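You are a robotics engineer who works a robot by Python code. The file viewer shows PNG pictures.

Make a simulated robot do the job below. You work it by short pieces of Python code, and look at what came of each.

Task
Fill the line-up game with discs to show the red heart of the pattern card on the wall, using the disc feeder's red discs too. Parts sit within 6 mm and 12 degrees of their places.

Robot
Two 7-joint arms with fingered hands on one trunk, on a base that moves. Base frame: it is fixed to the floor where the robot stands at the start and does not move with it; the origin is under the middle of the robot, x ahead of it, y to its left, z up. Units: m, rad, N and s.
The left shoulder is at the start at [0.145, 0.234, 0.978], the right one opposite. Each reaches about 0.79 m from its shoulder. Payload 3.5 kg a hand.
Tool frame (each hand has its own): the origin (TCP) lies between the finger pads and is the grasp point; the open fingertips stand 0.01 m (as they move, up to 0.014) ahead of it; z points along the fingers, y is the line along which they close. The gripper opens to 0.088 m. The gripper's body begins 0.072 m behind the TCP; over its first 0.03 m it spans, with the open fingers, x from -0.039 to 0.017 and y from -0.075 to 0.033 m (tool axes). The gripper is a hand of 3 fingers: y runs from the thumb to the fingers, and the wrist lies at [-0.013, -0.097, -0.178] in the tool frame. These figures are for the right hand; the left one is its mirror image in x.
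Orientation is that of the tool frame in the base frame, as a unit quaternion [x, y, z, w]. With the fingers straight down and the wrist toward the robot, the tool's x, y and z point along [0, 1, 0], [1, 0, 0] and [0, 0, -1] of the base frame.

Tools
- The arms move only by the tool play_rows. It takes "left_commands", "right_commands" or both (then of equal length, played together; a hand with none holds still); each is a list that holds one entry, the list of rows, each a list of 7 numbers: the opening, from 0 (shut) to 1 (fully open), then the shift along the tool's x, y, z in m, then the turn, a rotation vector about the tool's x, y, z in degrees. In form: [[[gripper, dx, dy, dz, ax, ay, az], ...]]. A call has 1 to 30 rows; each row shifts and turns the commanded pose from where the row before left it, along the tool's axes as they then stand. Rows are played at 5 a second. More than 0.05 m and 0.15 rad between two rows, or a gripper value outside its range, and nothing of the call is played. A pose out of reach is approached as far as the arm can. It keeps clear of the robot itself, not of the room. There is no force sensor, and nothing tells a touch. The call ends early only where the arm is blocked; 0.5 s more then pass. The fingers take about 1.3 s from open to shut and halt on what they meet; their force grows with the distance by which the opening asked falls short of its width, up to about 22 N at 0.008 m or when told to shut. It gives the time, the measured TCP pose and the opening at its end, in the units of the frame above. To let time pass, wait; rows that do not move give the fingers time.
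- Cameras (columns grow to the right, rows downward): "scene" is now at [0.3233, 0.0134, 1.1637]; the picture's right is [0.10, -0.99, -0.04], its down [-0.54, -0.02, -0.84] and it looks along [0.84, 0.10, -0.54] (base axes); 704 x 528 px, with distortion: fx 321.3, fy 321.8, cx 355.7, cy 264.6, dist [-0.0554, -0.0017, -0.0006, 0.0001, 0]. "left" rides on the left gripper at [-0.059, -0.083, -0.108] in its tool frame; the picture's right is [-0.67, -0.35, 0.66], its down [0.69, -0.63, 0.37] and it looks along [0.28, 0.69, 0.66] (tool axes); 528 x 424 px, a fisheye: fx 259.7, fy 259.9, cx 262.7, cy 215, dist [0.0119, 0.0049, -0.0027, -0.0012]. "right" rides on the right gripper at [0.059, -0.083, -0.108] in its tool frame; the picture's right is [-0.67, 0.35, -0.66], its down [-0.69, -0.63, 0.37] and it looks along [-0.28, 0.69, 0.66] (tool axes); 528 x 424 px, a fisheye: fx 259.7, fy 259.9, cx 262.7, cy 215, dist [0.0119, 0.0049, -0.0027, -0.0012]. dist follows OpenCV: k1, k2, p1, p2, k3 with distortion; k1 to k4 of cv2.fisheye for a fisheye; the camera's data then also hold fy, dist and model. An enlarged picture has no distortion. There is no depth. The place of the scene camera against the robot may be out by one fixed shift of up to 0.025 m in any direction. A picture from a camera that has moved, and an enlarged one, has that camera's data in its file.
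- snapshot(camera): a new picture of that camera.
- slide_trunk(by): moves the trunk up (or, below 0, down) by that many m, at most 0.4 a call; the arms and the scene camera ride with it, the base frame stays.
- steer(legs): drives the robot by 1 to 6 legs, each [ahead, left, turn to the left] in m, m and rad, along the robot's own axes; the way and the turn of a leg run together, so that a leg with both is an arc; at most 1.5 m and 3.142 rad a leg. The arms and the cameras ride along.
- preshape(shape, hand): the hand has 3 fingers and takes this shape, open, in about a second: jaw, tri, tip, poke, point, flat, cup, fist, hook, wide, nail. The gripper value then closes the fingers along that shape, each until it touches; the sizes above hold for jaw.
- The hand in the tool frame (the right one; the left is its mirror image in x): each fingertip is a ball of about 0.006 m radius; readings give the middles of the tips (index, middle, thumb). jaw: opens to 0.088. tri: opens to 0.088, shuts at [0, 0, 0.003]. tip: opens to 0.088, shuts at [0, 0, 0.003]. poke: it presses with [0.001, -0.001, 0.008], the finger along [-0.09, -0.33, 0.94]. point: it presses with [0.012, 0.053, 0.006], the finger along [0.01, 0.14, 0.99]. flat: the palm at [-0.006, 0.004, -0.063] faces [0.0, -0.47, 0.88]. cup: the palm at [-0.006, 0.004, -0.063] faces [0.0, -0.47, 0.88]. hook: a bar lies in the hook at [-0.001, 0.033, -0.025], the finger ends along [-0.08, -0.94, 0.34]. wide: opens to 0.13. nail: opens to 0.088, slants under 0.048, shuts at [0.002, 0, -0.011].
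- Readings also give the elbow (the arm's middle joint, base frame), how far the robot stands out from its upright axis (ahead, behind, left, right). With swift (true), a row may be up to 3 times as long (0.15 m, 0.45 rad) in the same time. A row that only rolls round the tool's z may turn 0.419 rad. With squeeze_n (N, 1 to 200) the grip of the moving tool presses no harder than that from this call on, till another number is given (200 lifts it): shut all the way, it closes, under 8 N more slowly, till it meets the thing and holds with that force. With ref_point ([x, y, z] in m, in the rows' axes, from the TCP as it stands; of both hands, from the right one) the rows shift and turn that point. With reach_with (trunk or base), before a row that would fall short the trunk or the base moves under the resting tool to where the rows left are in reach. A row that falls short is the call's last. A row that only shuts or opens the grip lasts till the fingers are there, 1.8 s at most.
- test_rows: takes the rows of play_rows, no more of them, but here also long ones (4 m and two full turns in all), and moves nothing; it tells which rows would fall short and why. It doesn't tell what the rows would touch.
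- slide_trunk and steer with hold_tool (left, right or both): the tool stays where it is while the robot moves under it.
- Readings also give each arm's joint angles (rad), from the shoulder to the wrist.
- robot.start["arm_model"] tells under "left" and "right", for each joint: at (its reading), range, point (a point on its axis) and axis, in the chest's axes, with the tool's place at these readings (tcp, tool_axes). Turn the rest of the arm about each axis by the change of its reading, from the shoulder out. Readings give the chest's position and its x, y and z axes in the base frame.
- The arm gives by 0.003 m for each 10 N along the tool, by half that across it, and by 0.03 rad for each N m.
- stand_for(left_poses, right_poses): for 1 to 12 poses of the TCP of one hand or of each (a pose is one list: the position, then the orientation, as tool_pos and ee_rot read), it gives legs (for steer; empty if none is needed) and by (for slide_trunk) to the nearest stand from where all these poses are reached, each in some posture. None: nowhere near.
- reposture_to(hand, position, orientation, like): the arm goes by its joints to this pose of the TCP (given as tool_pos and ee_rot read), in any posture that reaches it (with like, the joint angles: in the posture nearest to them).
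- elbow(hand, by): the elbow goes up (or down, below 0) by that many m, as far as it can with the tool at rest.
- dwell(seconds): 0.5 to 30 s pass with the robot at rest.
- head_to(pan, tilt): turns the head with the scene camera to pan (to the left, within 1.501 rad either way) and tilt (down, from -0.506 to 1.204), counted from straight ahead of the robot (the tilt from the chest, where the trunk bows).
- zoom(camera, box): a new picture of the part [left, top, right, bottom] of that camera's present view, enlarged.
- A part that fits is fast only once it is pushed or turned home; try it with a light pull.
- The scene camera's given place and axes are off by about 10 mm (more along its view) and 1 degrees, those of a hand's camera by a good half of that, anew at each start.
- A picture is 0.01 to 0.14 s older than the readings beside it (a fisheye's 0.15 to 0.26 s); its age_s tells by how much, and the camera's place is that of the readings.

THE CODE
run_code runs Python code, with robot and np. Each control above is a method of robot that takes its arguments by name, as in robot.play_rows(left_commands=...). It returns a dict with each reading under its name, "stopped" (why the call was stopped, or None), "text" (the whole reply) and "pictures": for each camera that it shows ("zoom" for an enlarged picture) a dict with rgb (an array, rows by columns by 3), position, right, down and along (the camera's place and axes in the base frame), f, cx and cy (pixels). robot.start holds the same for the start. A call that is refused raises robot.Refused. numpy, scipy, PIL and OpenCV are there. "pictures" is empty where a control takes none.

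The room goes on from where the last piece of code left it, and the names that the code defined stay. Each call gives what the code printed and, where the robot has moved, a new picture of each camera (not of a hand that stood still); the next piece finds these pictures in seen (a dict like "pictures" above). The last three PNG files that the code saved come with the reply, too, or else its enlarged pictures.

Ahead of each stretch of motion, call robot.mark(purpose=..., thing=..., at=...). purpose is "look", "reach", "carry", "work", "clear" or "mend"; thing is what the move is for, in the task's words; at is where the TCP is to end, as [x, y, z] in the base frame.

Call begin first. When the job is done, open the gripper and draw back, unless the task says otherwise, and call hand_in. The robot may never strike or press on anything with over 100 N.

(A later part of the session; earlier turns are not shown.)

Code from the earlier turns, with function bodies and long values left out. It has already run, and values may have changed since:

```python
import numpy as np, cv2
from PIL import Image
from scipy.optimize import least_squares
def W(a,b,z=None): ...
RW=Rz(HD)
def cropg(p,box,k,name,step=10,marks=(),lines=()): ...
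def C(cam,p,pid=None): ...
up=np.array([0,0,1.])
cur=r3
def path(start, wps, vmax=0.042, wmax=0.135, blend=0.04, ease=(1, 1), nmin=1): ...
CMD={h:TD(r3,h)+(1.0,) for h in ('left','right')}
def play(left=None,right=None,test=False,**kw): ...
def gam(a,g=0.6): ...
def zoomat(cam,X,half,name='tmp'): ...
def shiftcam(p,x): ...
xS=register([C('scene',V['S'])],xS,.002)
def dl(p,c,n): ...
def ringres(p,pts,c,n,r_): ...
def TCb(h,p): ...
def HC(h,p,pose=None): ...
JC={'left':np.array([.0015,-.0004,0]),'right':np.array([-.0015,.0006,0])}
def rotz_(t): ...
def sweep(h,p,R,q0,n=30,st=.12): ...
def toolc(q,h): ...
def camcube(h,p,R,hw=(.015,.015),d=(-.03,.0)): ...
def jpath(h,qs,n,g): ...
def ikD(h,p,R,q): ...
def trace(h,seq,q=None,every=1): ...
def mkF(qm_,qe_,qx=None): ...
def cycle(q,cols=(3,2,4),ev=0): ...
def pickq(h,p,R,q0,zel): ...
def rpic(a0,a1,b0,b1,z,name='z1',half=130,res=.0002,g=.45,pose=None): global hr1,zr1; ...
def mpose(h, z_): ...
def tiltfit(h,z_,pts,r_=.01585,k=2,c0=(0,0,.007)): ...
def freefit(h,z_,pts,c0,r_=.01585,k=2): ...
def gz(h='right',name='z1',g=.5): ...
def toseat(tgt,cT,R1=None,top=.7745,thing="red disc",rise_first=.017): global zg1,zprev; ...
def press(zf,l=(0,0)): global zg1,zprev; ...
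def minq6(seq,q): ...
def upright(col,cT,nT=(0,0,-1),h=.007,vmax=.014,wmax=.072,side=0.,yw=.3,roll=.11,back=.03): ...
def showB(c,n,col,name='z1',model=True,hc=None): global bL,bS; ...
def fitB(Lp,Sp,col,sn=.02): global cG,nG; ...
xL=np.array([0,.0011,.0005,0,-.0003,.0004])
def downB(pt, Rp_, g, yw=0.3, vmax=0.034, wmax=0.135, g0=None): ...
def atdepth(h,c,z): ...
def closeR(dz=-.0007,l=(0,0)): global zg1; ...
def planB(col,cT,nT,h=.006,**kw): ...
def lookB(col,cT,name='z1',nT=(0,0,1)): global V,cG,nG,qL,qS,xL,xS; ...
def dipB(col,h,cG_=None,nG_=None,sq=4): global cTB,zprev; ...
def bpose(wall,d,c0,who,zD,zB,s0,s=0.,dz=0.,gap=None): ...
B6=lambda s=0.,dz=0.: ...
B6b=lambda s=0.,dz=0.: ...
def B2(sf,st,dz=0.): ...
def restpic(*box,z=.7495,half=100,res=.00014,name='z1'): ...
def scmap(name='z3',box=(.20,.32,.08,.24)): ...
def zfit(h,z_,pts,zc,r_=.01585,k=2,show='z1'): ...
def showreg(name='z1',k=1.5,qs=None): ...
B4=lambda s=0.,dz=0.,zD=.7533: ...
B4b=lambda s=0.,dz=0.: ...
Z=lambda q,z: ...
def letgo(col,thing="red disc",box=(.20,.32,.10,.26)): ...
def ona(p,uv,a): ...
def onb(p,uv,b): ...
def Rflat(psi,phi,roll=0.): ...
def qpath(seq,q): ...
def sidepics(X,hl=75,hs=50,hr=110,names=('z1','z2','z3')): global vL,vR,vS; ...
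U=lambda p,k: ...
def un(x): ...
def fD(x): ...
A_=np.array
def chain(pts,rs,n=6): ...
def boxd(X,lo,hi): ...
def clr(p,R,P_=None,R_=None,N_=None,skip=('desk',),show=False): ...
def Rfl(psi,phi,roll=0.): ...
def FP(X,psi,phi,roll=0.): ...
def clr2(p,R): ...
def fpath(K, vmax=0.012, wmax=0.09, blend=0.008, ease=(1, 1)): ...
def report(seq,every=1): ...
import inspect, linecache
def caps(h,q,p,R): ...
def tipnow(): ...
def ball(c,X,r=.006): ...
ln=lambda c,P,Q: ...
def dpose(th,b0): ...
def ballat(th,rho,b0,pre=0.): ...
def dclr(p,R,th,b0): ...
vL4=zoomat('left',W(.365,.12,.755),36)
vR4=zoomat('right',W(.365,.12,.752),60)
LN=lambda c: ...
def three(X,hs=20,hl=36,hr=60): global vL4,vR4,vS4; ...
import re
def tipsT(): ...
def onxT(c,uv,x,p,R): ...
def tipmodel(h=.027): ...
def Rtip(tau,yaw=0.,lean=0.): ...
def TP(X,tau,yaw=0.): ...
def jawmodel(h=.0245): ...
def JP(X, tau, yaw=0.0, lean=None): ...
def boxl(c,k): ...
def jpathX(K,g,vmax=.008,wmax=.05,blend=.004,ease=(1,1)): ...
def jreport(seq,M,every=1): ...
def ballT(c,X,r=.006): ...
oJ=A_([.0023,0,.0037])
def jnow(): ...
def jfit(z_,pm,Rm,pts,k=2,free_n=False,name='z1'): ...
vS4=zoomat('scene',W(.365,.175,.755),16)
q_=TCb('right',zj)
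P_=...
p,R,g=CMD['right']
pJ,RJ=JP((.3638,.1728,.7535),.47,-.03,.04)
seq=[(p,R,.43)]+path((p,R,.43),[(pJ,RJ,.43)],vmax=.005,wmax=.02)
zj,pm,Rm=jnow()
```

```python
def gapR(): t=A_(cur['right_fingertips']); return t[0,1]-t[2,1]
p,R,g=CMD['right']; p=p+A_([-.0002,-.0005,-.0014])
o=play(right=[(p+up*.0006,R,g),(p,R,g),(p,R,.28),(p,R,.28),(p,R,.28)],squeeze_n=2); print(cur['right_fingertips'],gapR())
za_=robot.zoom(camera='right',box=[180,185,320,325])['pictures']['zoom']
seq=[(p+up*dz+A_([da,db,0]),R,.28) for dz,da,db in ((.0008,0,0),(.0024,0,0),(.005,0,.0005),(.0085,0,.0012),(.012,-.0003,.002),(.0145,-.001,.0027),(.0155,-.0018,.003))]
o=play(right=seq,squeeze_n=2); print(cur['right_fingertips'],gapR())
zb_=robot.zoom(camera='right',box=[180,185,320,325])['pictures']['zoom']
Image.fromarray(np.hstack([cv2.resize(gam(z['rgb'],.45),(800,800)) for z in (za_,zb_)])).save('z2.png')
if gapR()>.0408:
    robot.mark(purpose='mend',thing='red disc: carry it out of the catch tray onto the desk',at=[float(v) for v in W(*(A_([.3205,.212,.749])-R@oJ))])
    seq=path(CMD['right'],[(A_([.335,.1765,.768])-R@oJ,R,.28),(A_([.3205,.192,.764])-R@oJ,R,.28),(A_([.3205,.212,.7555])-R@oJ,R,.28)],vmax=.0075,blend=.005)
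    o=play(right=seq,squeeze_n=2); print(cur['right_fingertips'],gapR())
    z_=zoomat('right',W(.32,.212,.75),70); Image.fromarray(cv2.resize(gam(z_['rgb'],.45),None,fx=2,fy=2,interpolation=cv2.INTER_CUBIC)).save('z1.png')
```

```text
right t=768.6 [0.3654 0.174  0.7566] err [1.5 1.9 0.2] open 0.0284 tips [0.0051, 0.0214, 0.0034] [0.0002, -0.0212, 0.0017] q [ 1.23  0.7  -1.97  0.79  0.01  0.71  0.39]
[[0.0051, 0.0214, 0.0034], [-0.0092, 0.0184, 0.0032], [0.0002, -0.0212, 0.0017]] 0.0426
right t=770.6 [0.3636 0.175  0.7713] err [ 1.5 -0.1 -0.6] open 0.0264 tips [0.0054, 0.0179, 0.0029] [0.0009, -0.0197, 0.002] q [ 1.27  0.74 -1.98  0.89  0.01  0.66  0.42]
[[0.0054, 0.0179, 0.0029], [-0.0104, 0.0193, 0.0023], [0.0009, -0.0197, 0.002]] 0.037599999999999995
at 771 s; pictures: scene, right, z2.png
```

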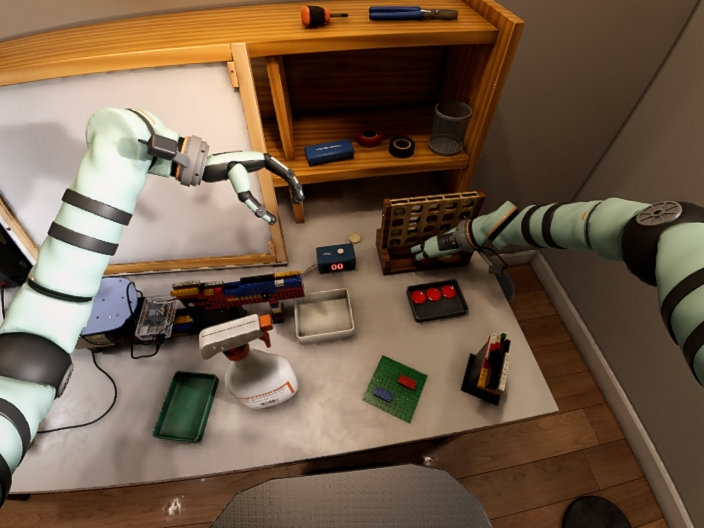

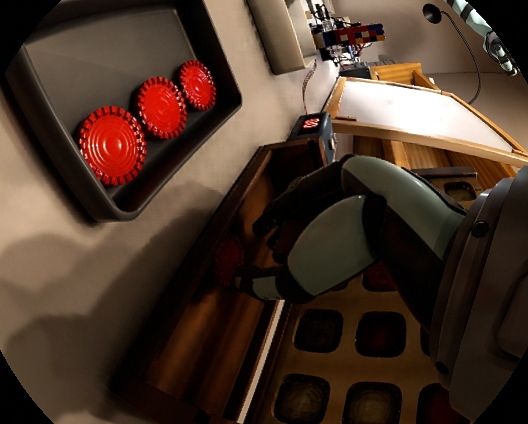

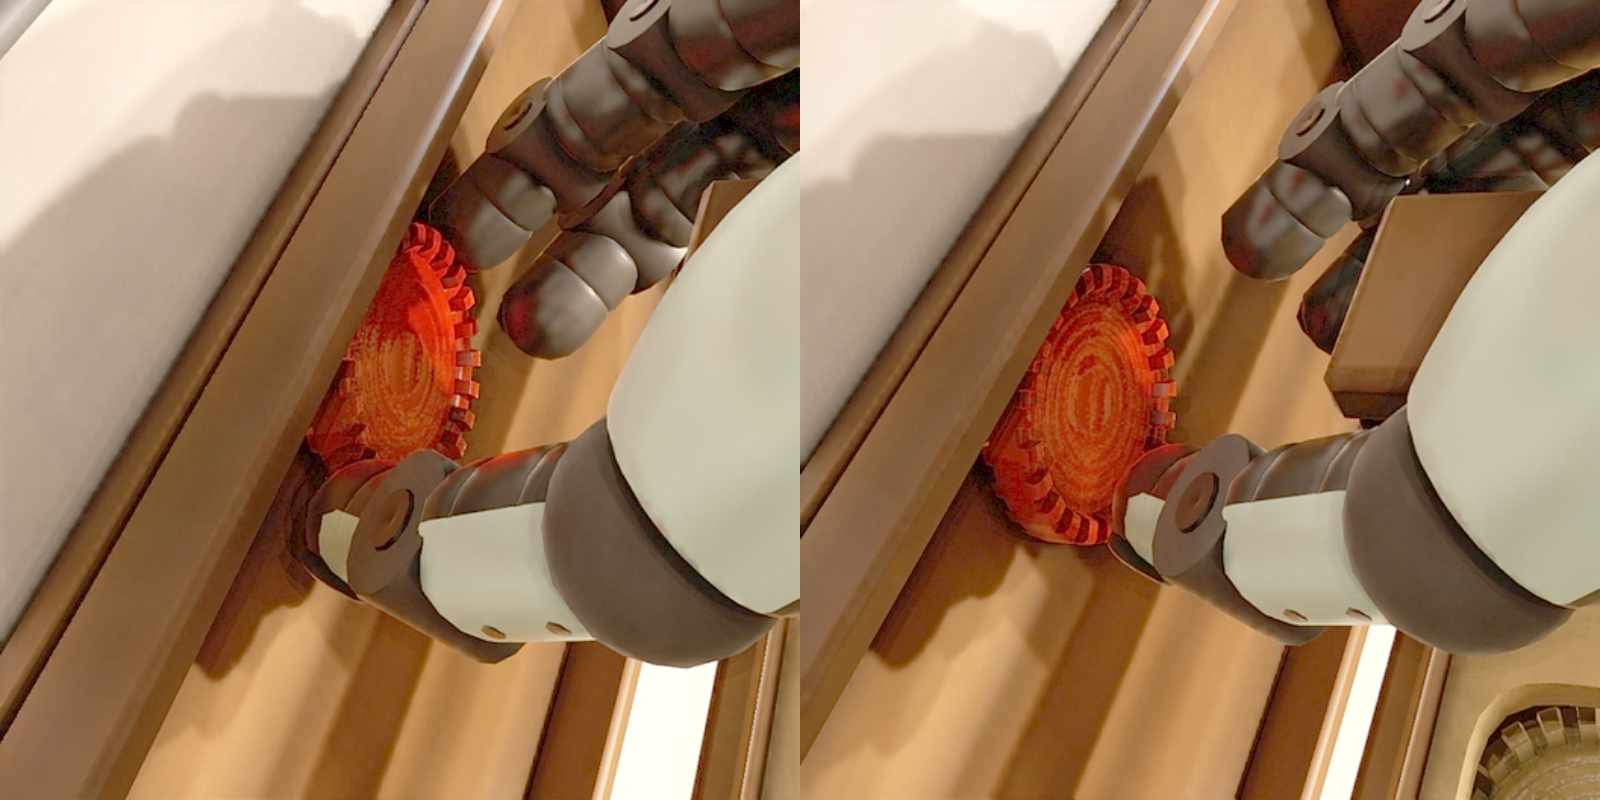

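```python
import collections
ks=sorted([k for k in linecache.cache if k.startswith('code')],key=lambda s:int(s[4:]))
sq=collections.defaultdict(list)
for k in ks:
    for m in re.findall(r'squeeze_n=([0-9.]+)',''.join(linecache.cache[k][2])): sq[m].append(int(k[4:]))
print({k:sorted(set(v))[:40] for k,v in sq.items()})
print(JC); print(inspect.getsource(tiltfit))
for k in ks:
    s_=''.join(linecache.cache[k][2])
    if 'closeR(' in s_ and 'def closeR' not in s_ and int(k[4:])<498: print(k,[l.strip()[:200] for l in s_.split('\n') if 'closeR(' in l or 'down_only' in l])
zj,pm,Rm=jnow()
```

```text
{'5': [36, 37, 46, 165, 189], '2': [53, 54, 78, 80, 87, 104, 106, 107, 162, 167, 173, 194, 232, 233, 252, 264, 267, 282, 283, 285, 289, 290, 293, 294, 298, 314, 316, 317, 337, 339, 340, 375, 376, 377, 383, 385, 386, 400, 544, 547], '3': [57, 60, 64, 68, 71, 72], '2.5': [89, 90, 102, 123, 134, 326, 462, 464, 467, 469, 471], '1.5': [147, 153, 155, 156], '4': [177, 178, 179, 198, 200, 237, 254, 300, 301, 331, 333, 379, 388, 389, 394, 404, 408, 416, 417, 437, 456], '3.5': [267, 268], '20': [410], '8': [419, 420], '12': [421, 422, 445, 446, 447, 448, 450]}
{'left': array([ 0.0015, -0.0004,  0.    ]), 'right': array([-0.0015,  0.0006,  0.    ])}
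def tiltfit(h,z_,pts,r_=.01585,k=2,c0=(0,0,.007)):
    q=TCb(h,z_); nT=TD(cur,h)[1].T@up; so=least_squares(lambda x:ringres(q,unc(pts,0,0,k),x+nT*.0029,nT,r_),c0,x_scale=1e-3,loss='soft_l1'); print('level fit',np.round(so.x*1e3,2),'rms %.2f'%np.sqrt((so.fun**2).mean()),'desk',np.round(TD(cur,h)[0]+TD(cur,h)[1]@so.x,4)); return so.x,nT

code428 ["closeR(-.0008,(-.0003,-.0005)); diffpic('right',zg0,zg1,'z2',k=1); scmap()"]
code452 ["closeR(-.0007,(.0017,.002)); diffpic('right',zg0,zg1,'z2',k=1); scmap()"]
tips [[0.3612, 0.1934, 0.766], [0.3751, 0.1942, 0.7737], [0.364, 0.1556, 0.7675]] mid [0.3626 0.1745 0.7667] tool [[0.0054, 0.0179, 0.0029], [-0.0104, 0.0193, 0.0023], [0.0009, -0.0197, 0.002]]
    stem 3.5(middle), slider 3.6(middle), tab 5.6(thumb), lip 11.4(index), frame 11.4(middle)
at 771 s; pictures: z1.png
```

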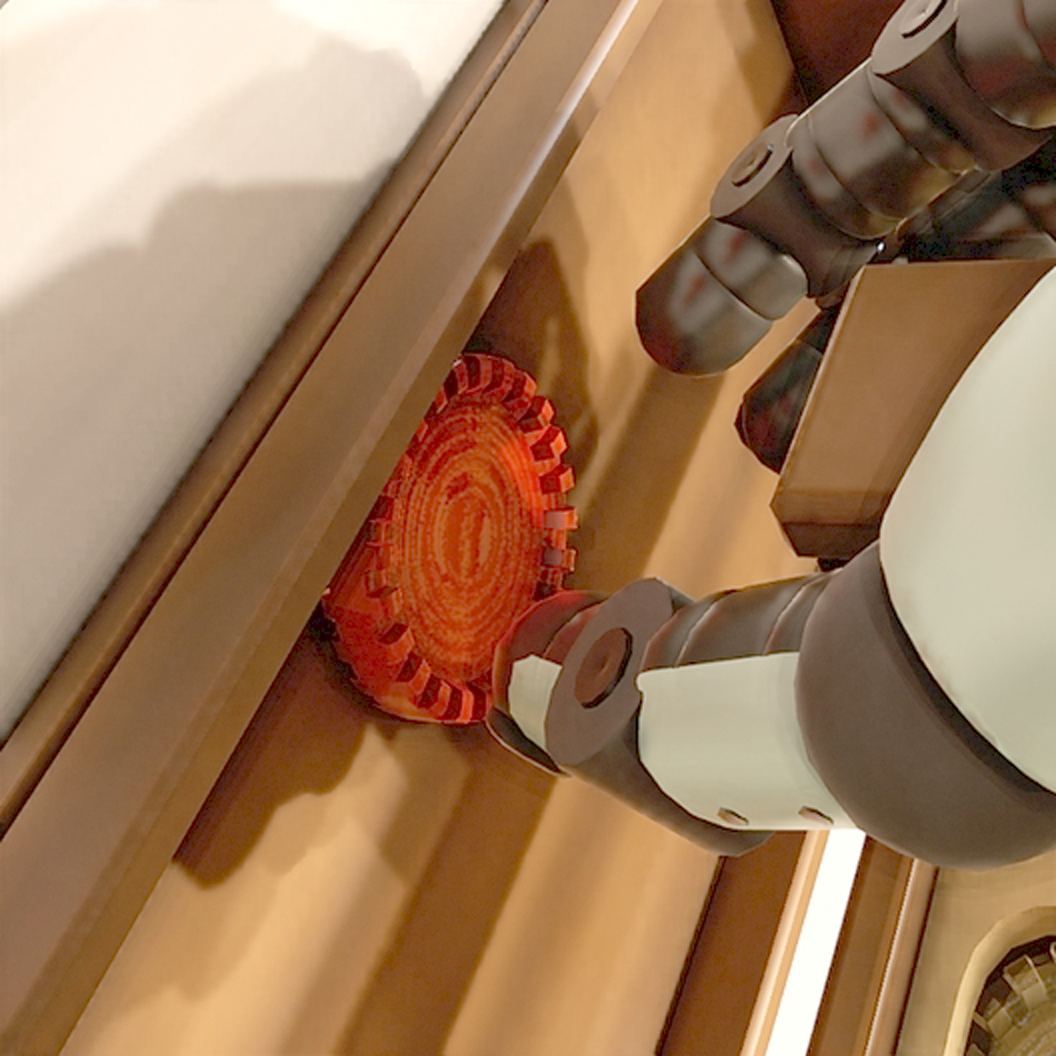

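```python
PT=[(470,351),(500,358),(528,375),(549,403),(564,440),(574,478),(578,517),(576,558),(478,720),(452,718),(425,707),(403,685),(385,655),(372,615),(367,575),(368,530)]
cJ,nJ=jfit(zj,pm,Rm,PT); q_=TCb('right',zj)
so2=least_squares(lambda x:ringres(q_,[U(p_,2) for p_ in PT],Rm.T@(A_([x[0],x[1],.7505])-pm),Rm.T@up,.0158),[.365,.175],x_scale=1e-3,loss='soft_l1'); print(np.round(so2.x,4)); bd=so2.x[1]
bh=.1760; hh=bh-bd+.016+.0065+.0025; gw=min(.7,max(.43,(2*hh-.012)/.088)); print('open',gw)
robot.mark(purpose='mend',thing='red disc in the catch tray: pinch it again, thumb lower',at=[float(v) for v in W(*JP((.364,bh,.7505),.47,-.03,.015)[0])])
p,R,g=CMD['right']; pJ,RJ=JP((.3640,bh,.7540),.47,-.03,.012)
seq=[(p,R,gw)]+path((p,R,gw),[(pJ,RJ,gw)],vmax=.005,wmax=.02)+[(pJ,RJ,.41)]
clr(pJ,RJ,*jawmodel(hh),show=True)
o=play(right=seq,squeeze_n=2); zj,pm,Rm=jnow()
```

```text
top centre tool [ 9.4 -7.7 14.9] desk [0.3624 0.1682 0.7525] n [ 0. -0.  1.] rms 1.47 ball heights [13.5 21.1 14.9] radii [25.2 28.8 12.7]
[0.3646 0.17  ]
open 0.5689469782439527
    lip 4.8(index), slider 8.2(middle), tab 12.7(thumb), stem 13.1(thumb), frame 16.2(middle)
right t=773.7 [0.3651 0.1765 0.7573] err [ 0.7  0.6 -1. ] open 0.0361 tips [0.0049, 0.0243, 0.0038] [-0.0007, -0.0242, 0.0032] q [ 1.25  0.7  -1.98  0.83  0.    0.66  0.42]
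tips [[0.3637, 0.2011, 0.7514], [0.3754, 0.2004, 0.7587], [0.3674, 0.1525, 0.7536]] mid [0.3656 0.1768 0.7525] tool [[0.0049, 0.0243, 0.0038], [-0.0088, 0.0239, 0.0025], [-0.0007, -0.0242, 0.0032]]
    lip 4.7(index), slider 7.9(middle), tab 8.3(thumb), stem 8.5(thumb), desk 15.0(thumb)
at 774 s; pictures: scene, right, z1.png
```

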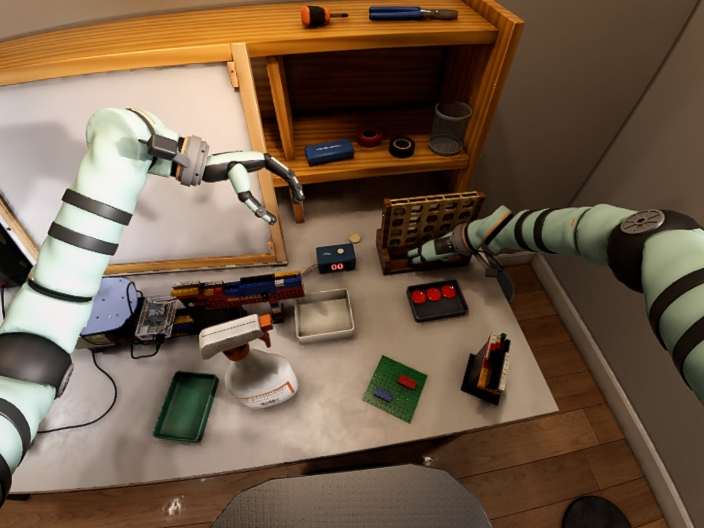

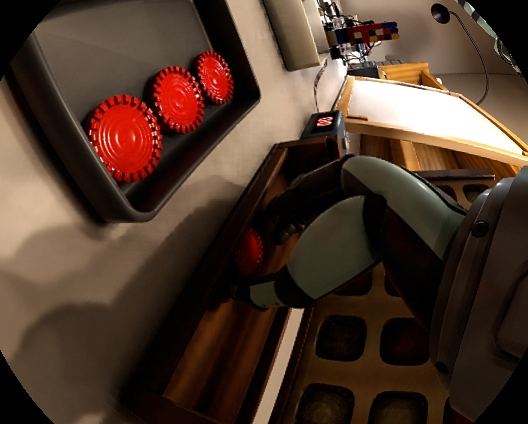

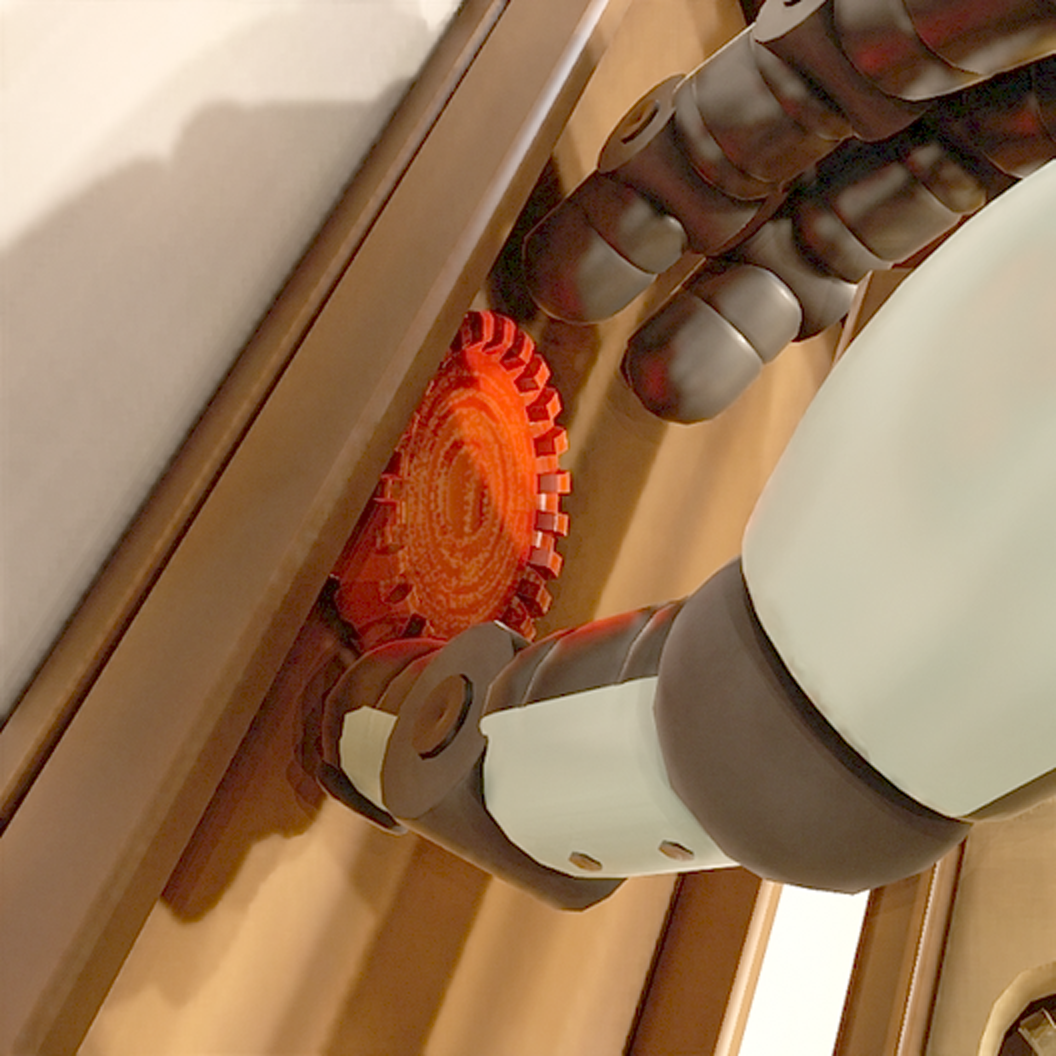

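```python
pJ,RJ=JP((.3634,.1752,.7510),.47,-.03,.058)
seq=path(CMD['right'],[(pJ,RJ,.41)],vmax=.002,wmax=.02); print(len(seq))
o=play(right=seq,squeeze_n=2); zj,pm,Rm=jnow()
Image.fromarray(cropg(dict(rgb=gam(zj['rgb'],.4)),(120,90,380,440),3,None)).save('z2.png')
```

```text
4
right t=778.2 [0.3627 0.1747 0.7562] err [-1.1 -0.3  0.9] open 0.037 tips [0.0054, 0.0251, 0.0032] [-0.0001, -0.0241, 0.0015] q [ 1.22  0.7  -1.95  0.8   0.01  0.7   0.39]
tips [[0.3613, 0.2006, 0.7517], [0.3736, 0.1987, 0.7586], [0.364, 0.1511, 0.7532]] mid [0.3626 0.1759 0.7524] tool [[0.0054, 0.0251, 0.0032], [-0.0088, 0.0239, 0.0025], [-0.0001, -0.0241, 0.0015]]
    lip 3.4(index), tab 8.5(middle), slider 9.4(middle), stem 11.1(middle), desk 13.1(thumb)
at 779 s; pictures: scene, z1.png, z2.png
```

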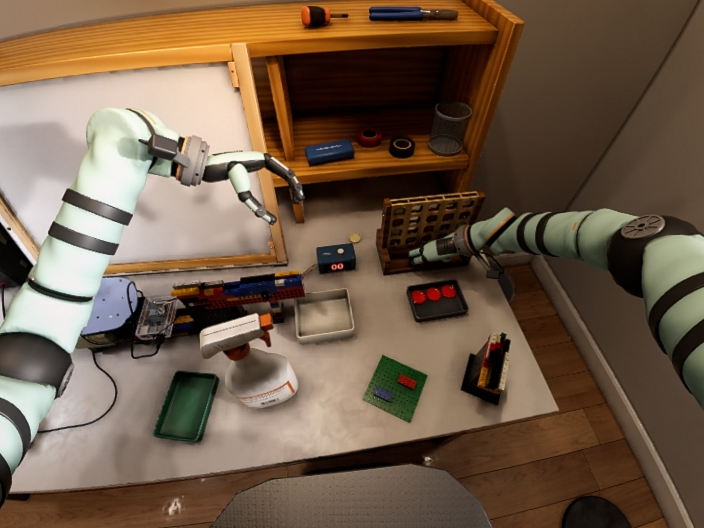

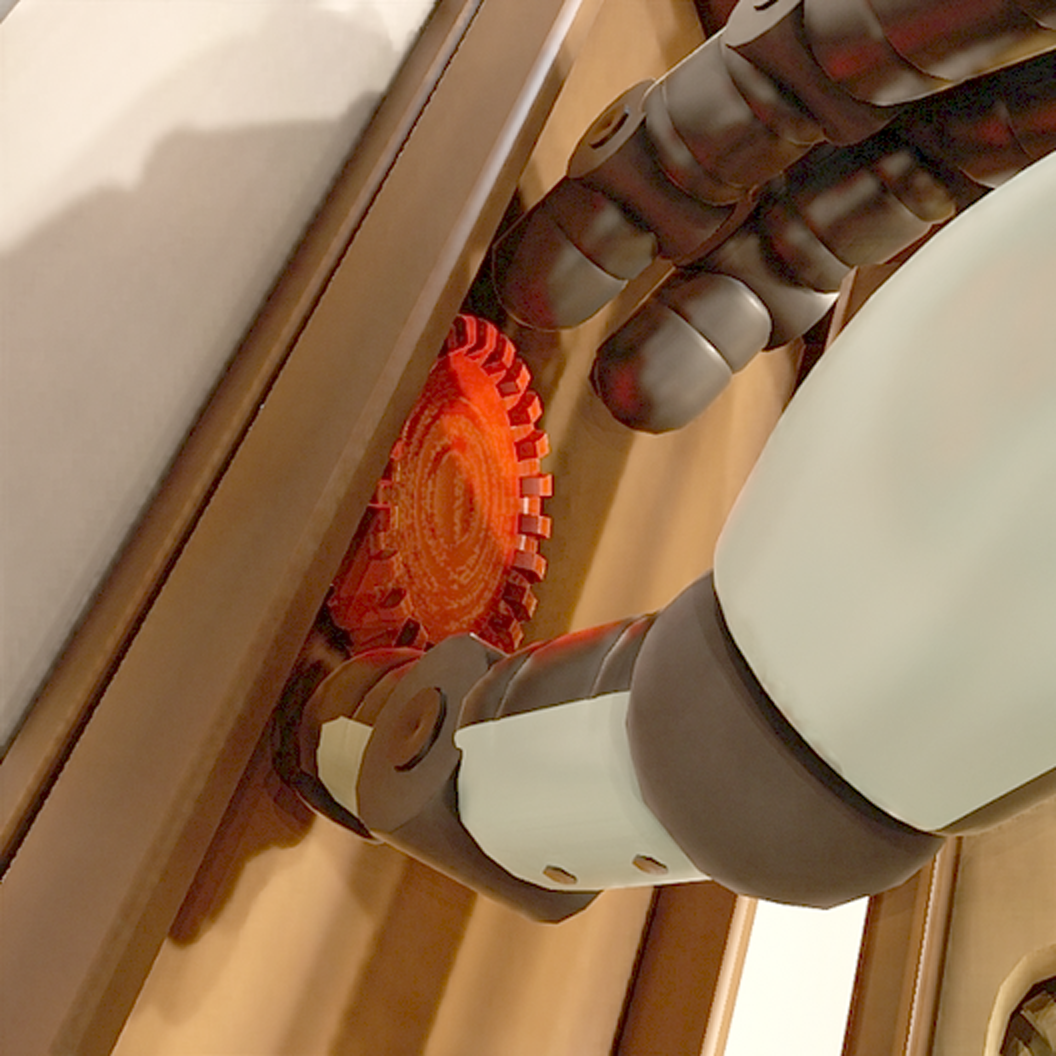

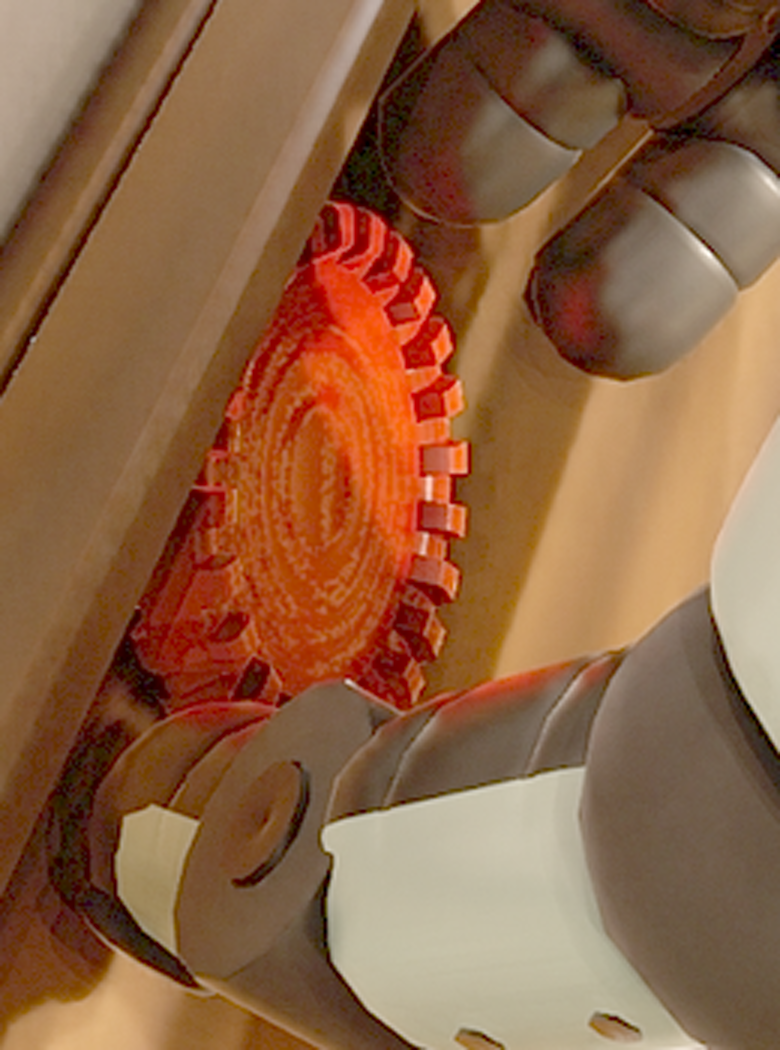

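```python
zz=lambda:robot.zoom(camera='right',box=[180,185,320,325])['pictures']['zoom']
p,R,g=CMD['right']; p=p+A_([.0010,-.0003,-.0003]); G=.27
o=play(right=[(p,R,g),(p,R,G),(p,R,G)],squeeze_n=1.6); print(cur['right_fingertips'],gapR()); ZZ=[zz()]
if gapR()>.0436: o=play(right=[(p,R,G)]*2,squeeze_n=1.6); print(cur['right_fingertips'],gapR())
o=play(right=[(p+up*dz+A_([da,0,0]),R,G) for dz,da in ((.0015,.0002),(.004,.0004),(.0065,.0004))],squeeze_n=1.1); print(cur['right_fingertips'],gapR()); ZZ.append(zz())
if gapR()>.0405:
    o=play(right=[(p+up*dz+A_([da,db,0]),R,G) for dz,da,db in ((.010,0,.0005),(.014,-.0005,.001),(.0168,-.0015,.0015),(.0175,-.0022,.0015))],squeeze_n=1.1); print(cur['right_fingertips'],gapR()); ZZ.append(zz())
if gapR()>.0405:
    robot.mark(purpose='mend',thing='red disc: carry it out of the catch tray onto the desk',at=[float(v) for v in W(*(A_([.3205,.212,.749])-R@oJ))])
    seq=path(CMD['right'],[(A_([.335,.1765,.768])-R@oJ,R,G),(A_([.3205,.190,.764])-R@oJ,R,G),(A_([.3205,.205,.7545])-R@oJ,R,G)],vmax=.009,blend=.005)
    o=play(right=seq,squeeze_n=1.1); print(cur['right_fingertips'],gapR()); ZZ.append(zz())
ims=[cv2.resize(gam(z['rgb'],.45),(640,640)) for z in ZZ]; ims+=[ims[0]*0]*(4-len(ims))
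Image.fromarray(np.vstack([np.hstack(ims[:2]),np.hstack(ims[2:])])).save('z2.png')
```

```text
right t=782.6 [0.3644 0.1757 0.755 ] err [-0.4  1.  -0. ] open 0.0289 tips [0.0056, 0.0186, 0.0028] [-0.0007, -0.0223, 0.0026] q [ 1.22  0.7  -1.94  0.78  0.01  0.72  0.38]
[[0.0056, 0.0186, 0.0028], [-0.0088, 0.0185, 0.0033], [-0.0007, -0.0223, 0.0026]] 0.0409
right t=784.3 [0.3671 0.1749 0.7607] err [ 2.   0.3 -0.8] open 0.0269 tips [0.0053, 0.0202, 0.0044] [0.0002, -0.021, 0.0034] q [ 1.23  0.7  -1.95  0.8   0.    0.71  0.39]
[[0.0053, 0.0202, 0.0044], [-0.0088, 0.0185, 0.0033], [0.0002, -0.021, 0.0034]] 0.0412
right t=785.5 [0.3647 0.1762 0.7709] err [ 2.2  0.  -1.6] open 0.0269 tips [0.0053, 0.0202, 0.0044] [0.0002, -0.021, 0.0034] q [ 1.26  0.75 -1.95  0.89  0.01  0.67  0.41]
[[0.0053, 0.0202, 0.0044], [-0.0088, 0.0185, 0.0033], [0.0002, -0.021, 0.0034]] 0.0412
right t=787.6 [0.3226 0.2039 0.7581] err [ 1.7 -0.8 -0.7] open 0.0242 tips [0.0055, 0.0168, 0.0033] [0.0001, -0.0191, 0.0036] q [ 1.22  0.83 -1.89  1.17  0.06  0.42  0.4 ]
[[0.0055, 0.0168, 0.0033], [-0.0098, 0.0181, 0.003], [0.0001, -0.0191, 0.0036]] 0.0359
at 788 s; pictures: scene, right, z2.png
```

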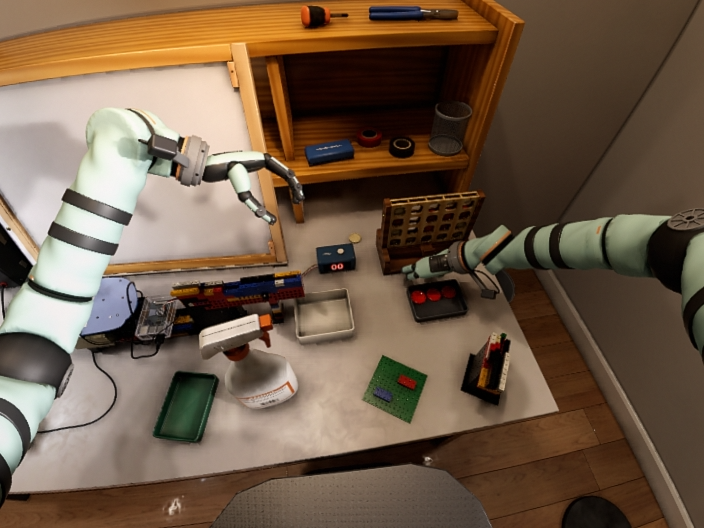

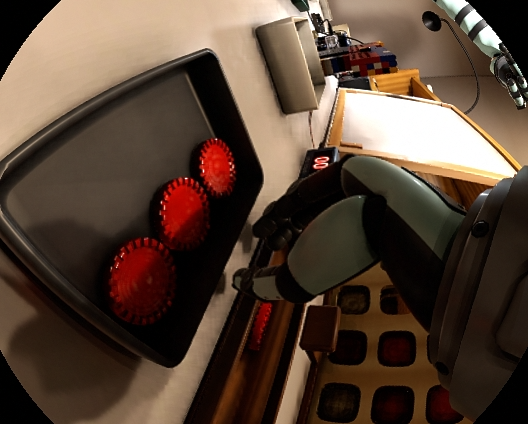

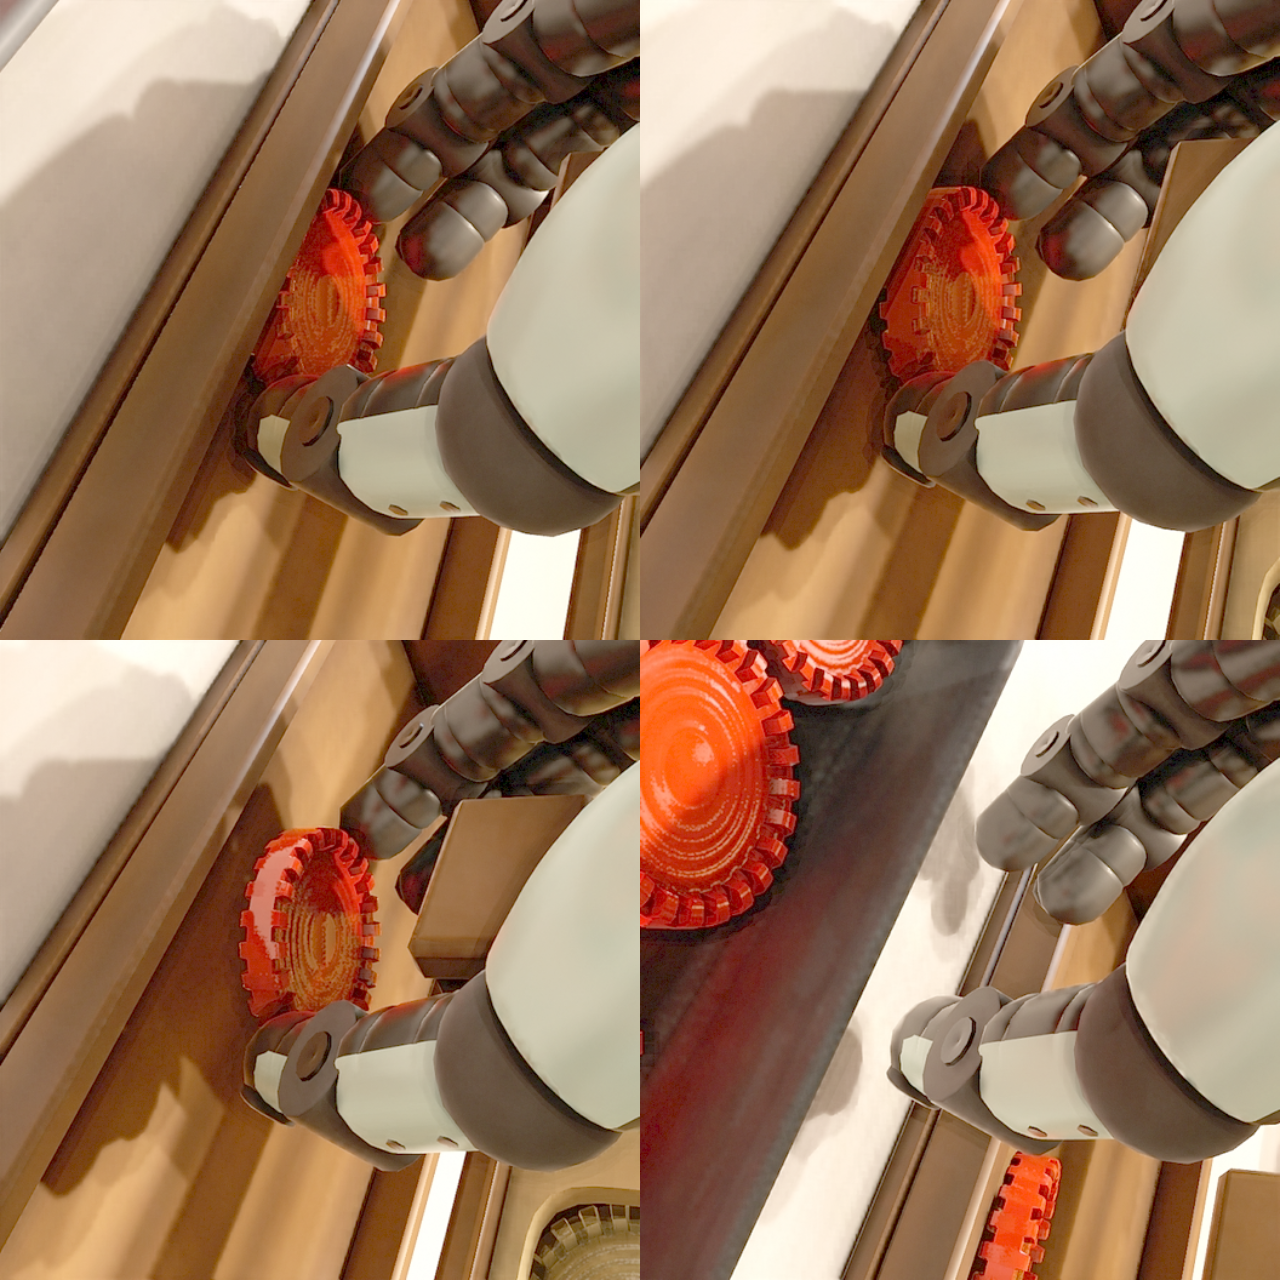

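```python
three((.36,.172,.755),hs=22,hl=36,hr=50)
```

```text
at 788 s; pictures: z1.png, z2.png, z3.png
```

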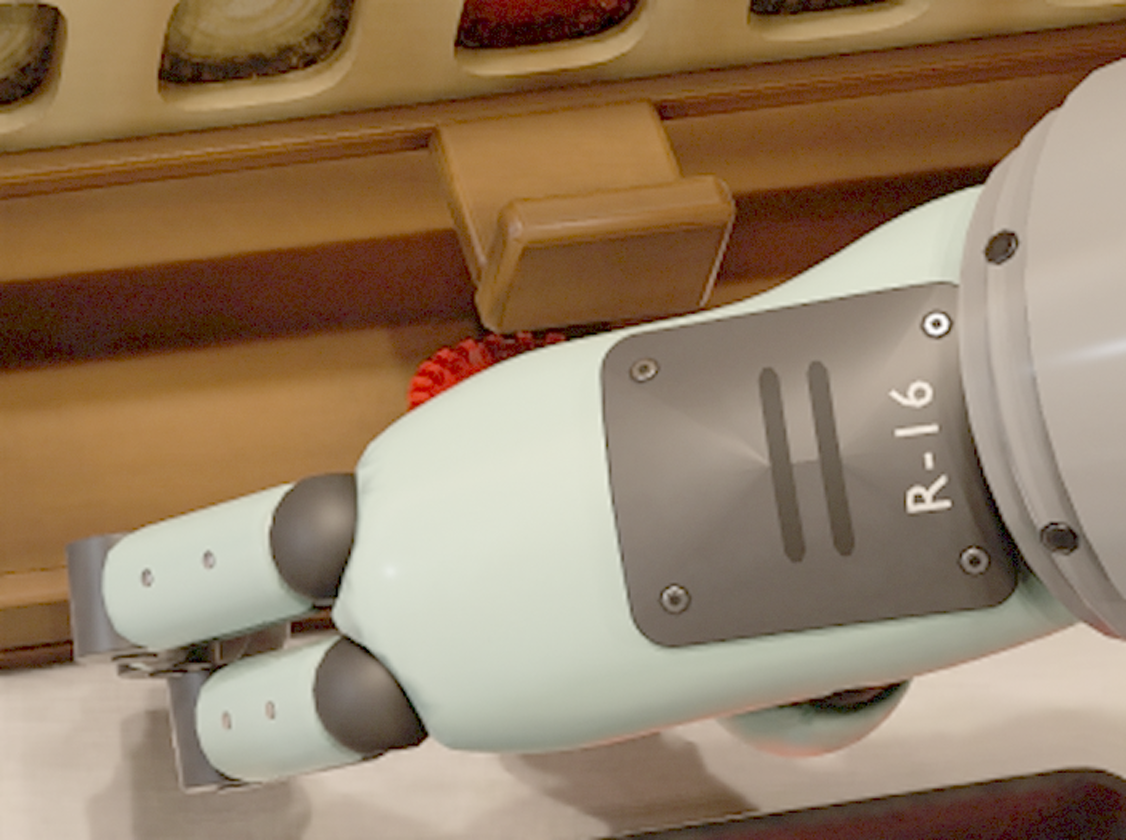

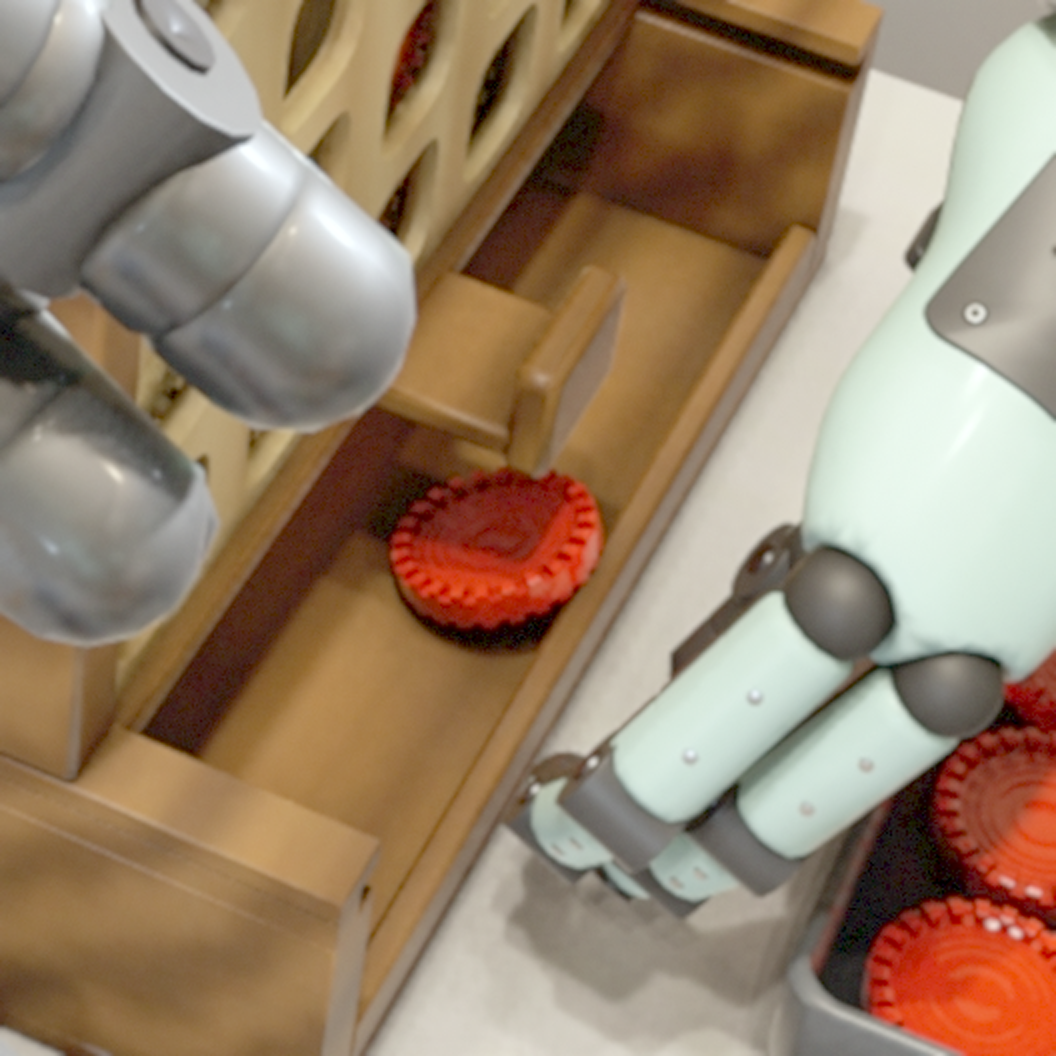

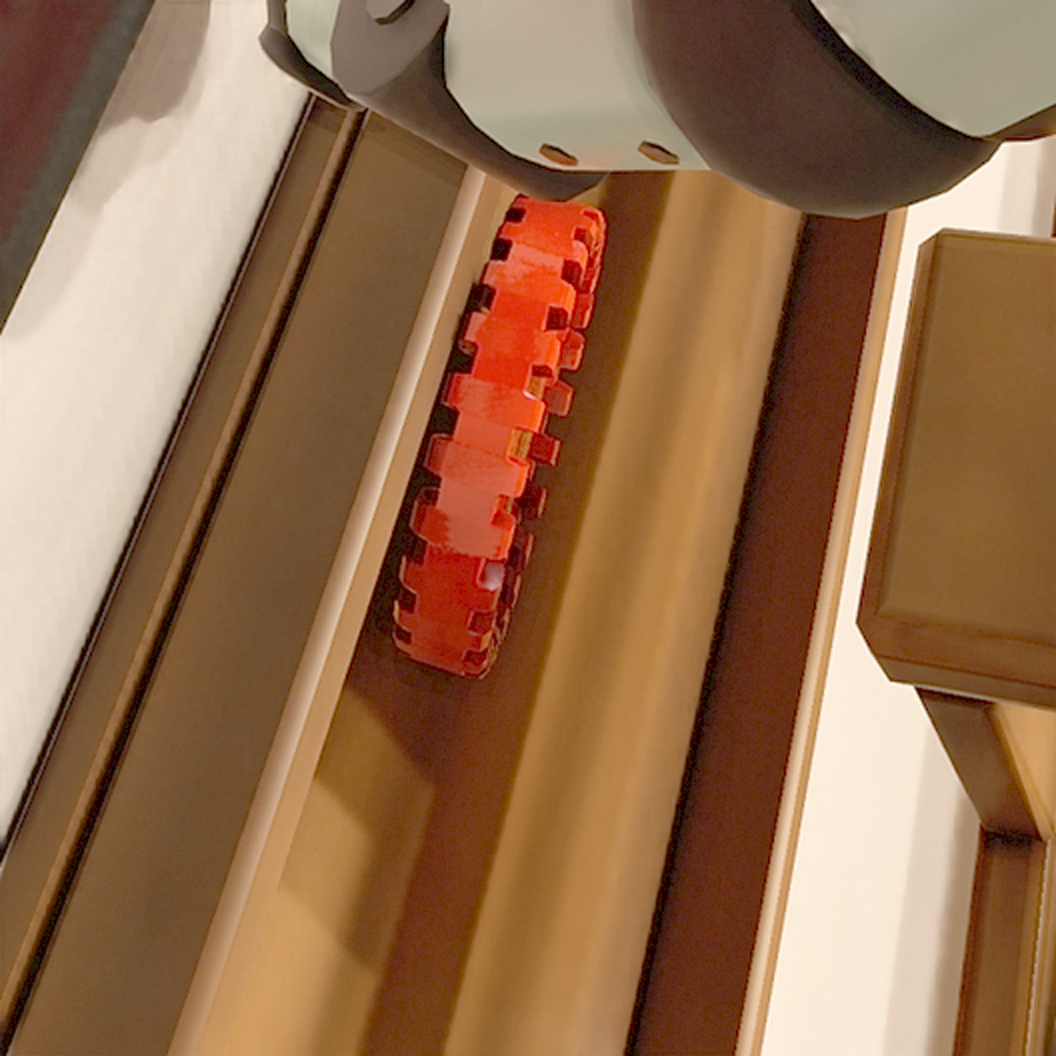

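```python
s_=shiftcam(C('scene',vS4),xS); l_=shiftcam(C('left',vL4),xL); pm,Rm=mpose('right',vR4); h4=HC('right',vR4,(pm,Rm))
pS=[U(p_,1.6) for p_ in [(410,400),(413,378),(424,361),(445,347),(470,337),(498,333)]]
pL=[U(p_,2) for p_ in [(391,545),(397,522),(413,502),(437,486),(465,475),(500,469),(560,473),(582,485),(596,505),(598,528),(588,552),(566,572),(535,589),(500,598),(465,600),(430,592),(405,578),(392,560)]]
def unD(x): n=RW@A_([x[3],x[4],1.]); return W(*x[:3]),n/np.linalg.norm(n)
so=least_squares(lambda x:np.r_[ringres(s_,pS,unD(x)[0]+unD(x)[1]*.003,unD(x)[1],.0158),ringres(l_,pL,unD(x)[0]+unD(x)[1]*.003,unD(x)[1],.0158)],[.363,.175,.751,.35,0],x_scale=[1e-3]*3+[.05]*2); print(np.round(so.x,4),np.sqrt((so.fun**2).mean()))
cD,nD=unD(so.x); nd=RW.T@nD; print('lowest',so.x[2]-.0159*np.sqrt(1-nd[2]**2)-.003*nd[2],'front bottom edge',so.x[:3]+.0159*A_([-nd[2],0,nd[0]])-.003*nd)
Image.fromarray(cropg(dict(rgb=gam(vL4['rgb'],.4)),(150,180,370,400),4,None,lines=dl(l_,cD,nD)+LN(l_))).save('z1.png')
Image.fromarray(cropg(dict(rgb=gam(vR4['rgb'],.4)),(100,50,400,400),3,None,lines=dl(h4,cD,nD)+LN(h4))).save('z2.png')
print(np.round(pm,4))
```

```text
[0.3649 0.1733 0.7482 0.3046 0.0003] 0.9946900400627396
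lowest 0.7406694262674336 front bottom edge [0.3489 0.1733 0.7499]
[0.3227 0.2038 0.7575]
at 788 s; pictures: z1.png, z2.png
```

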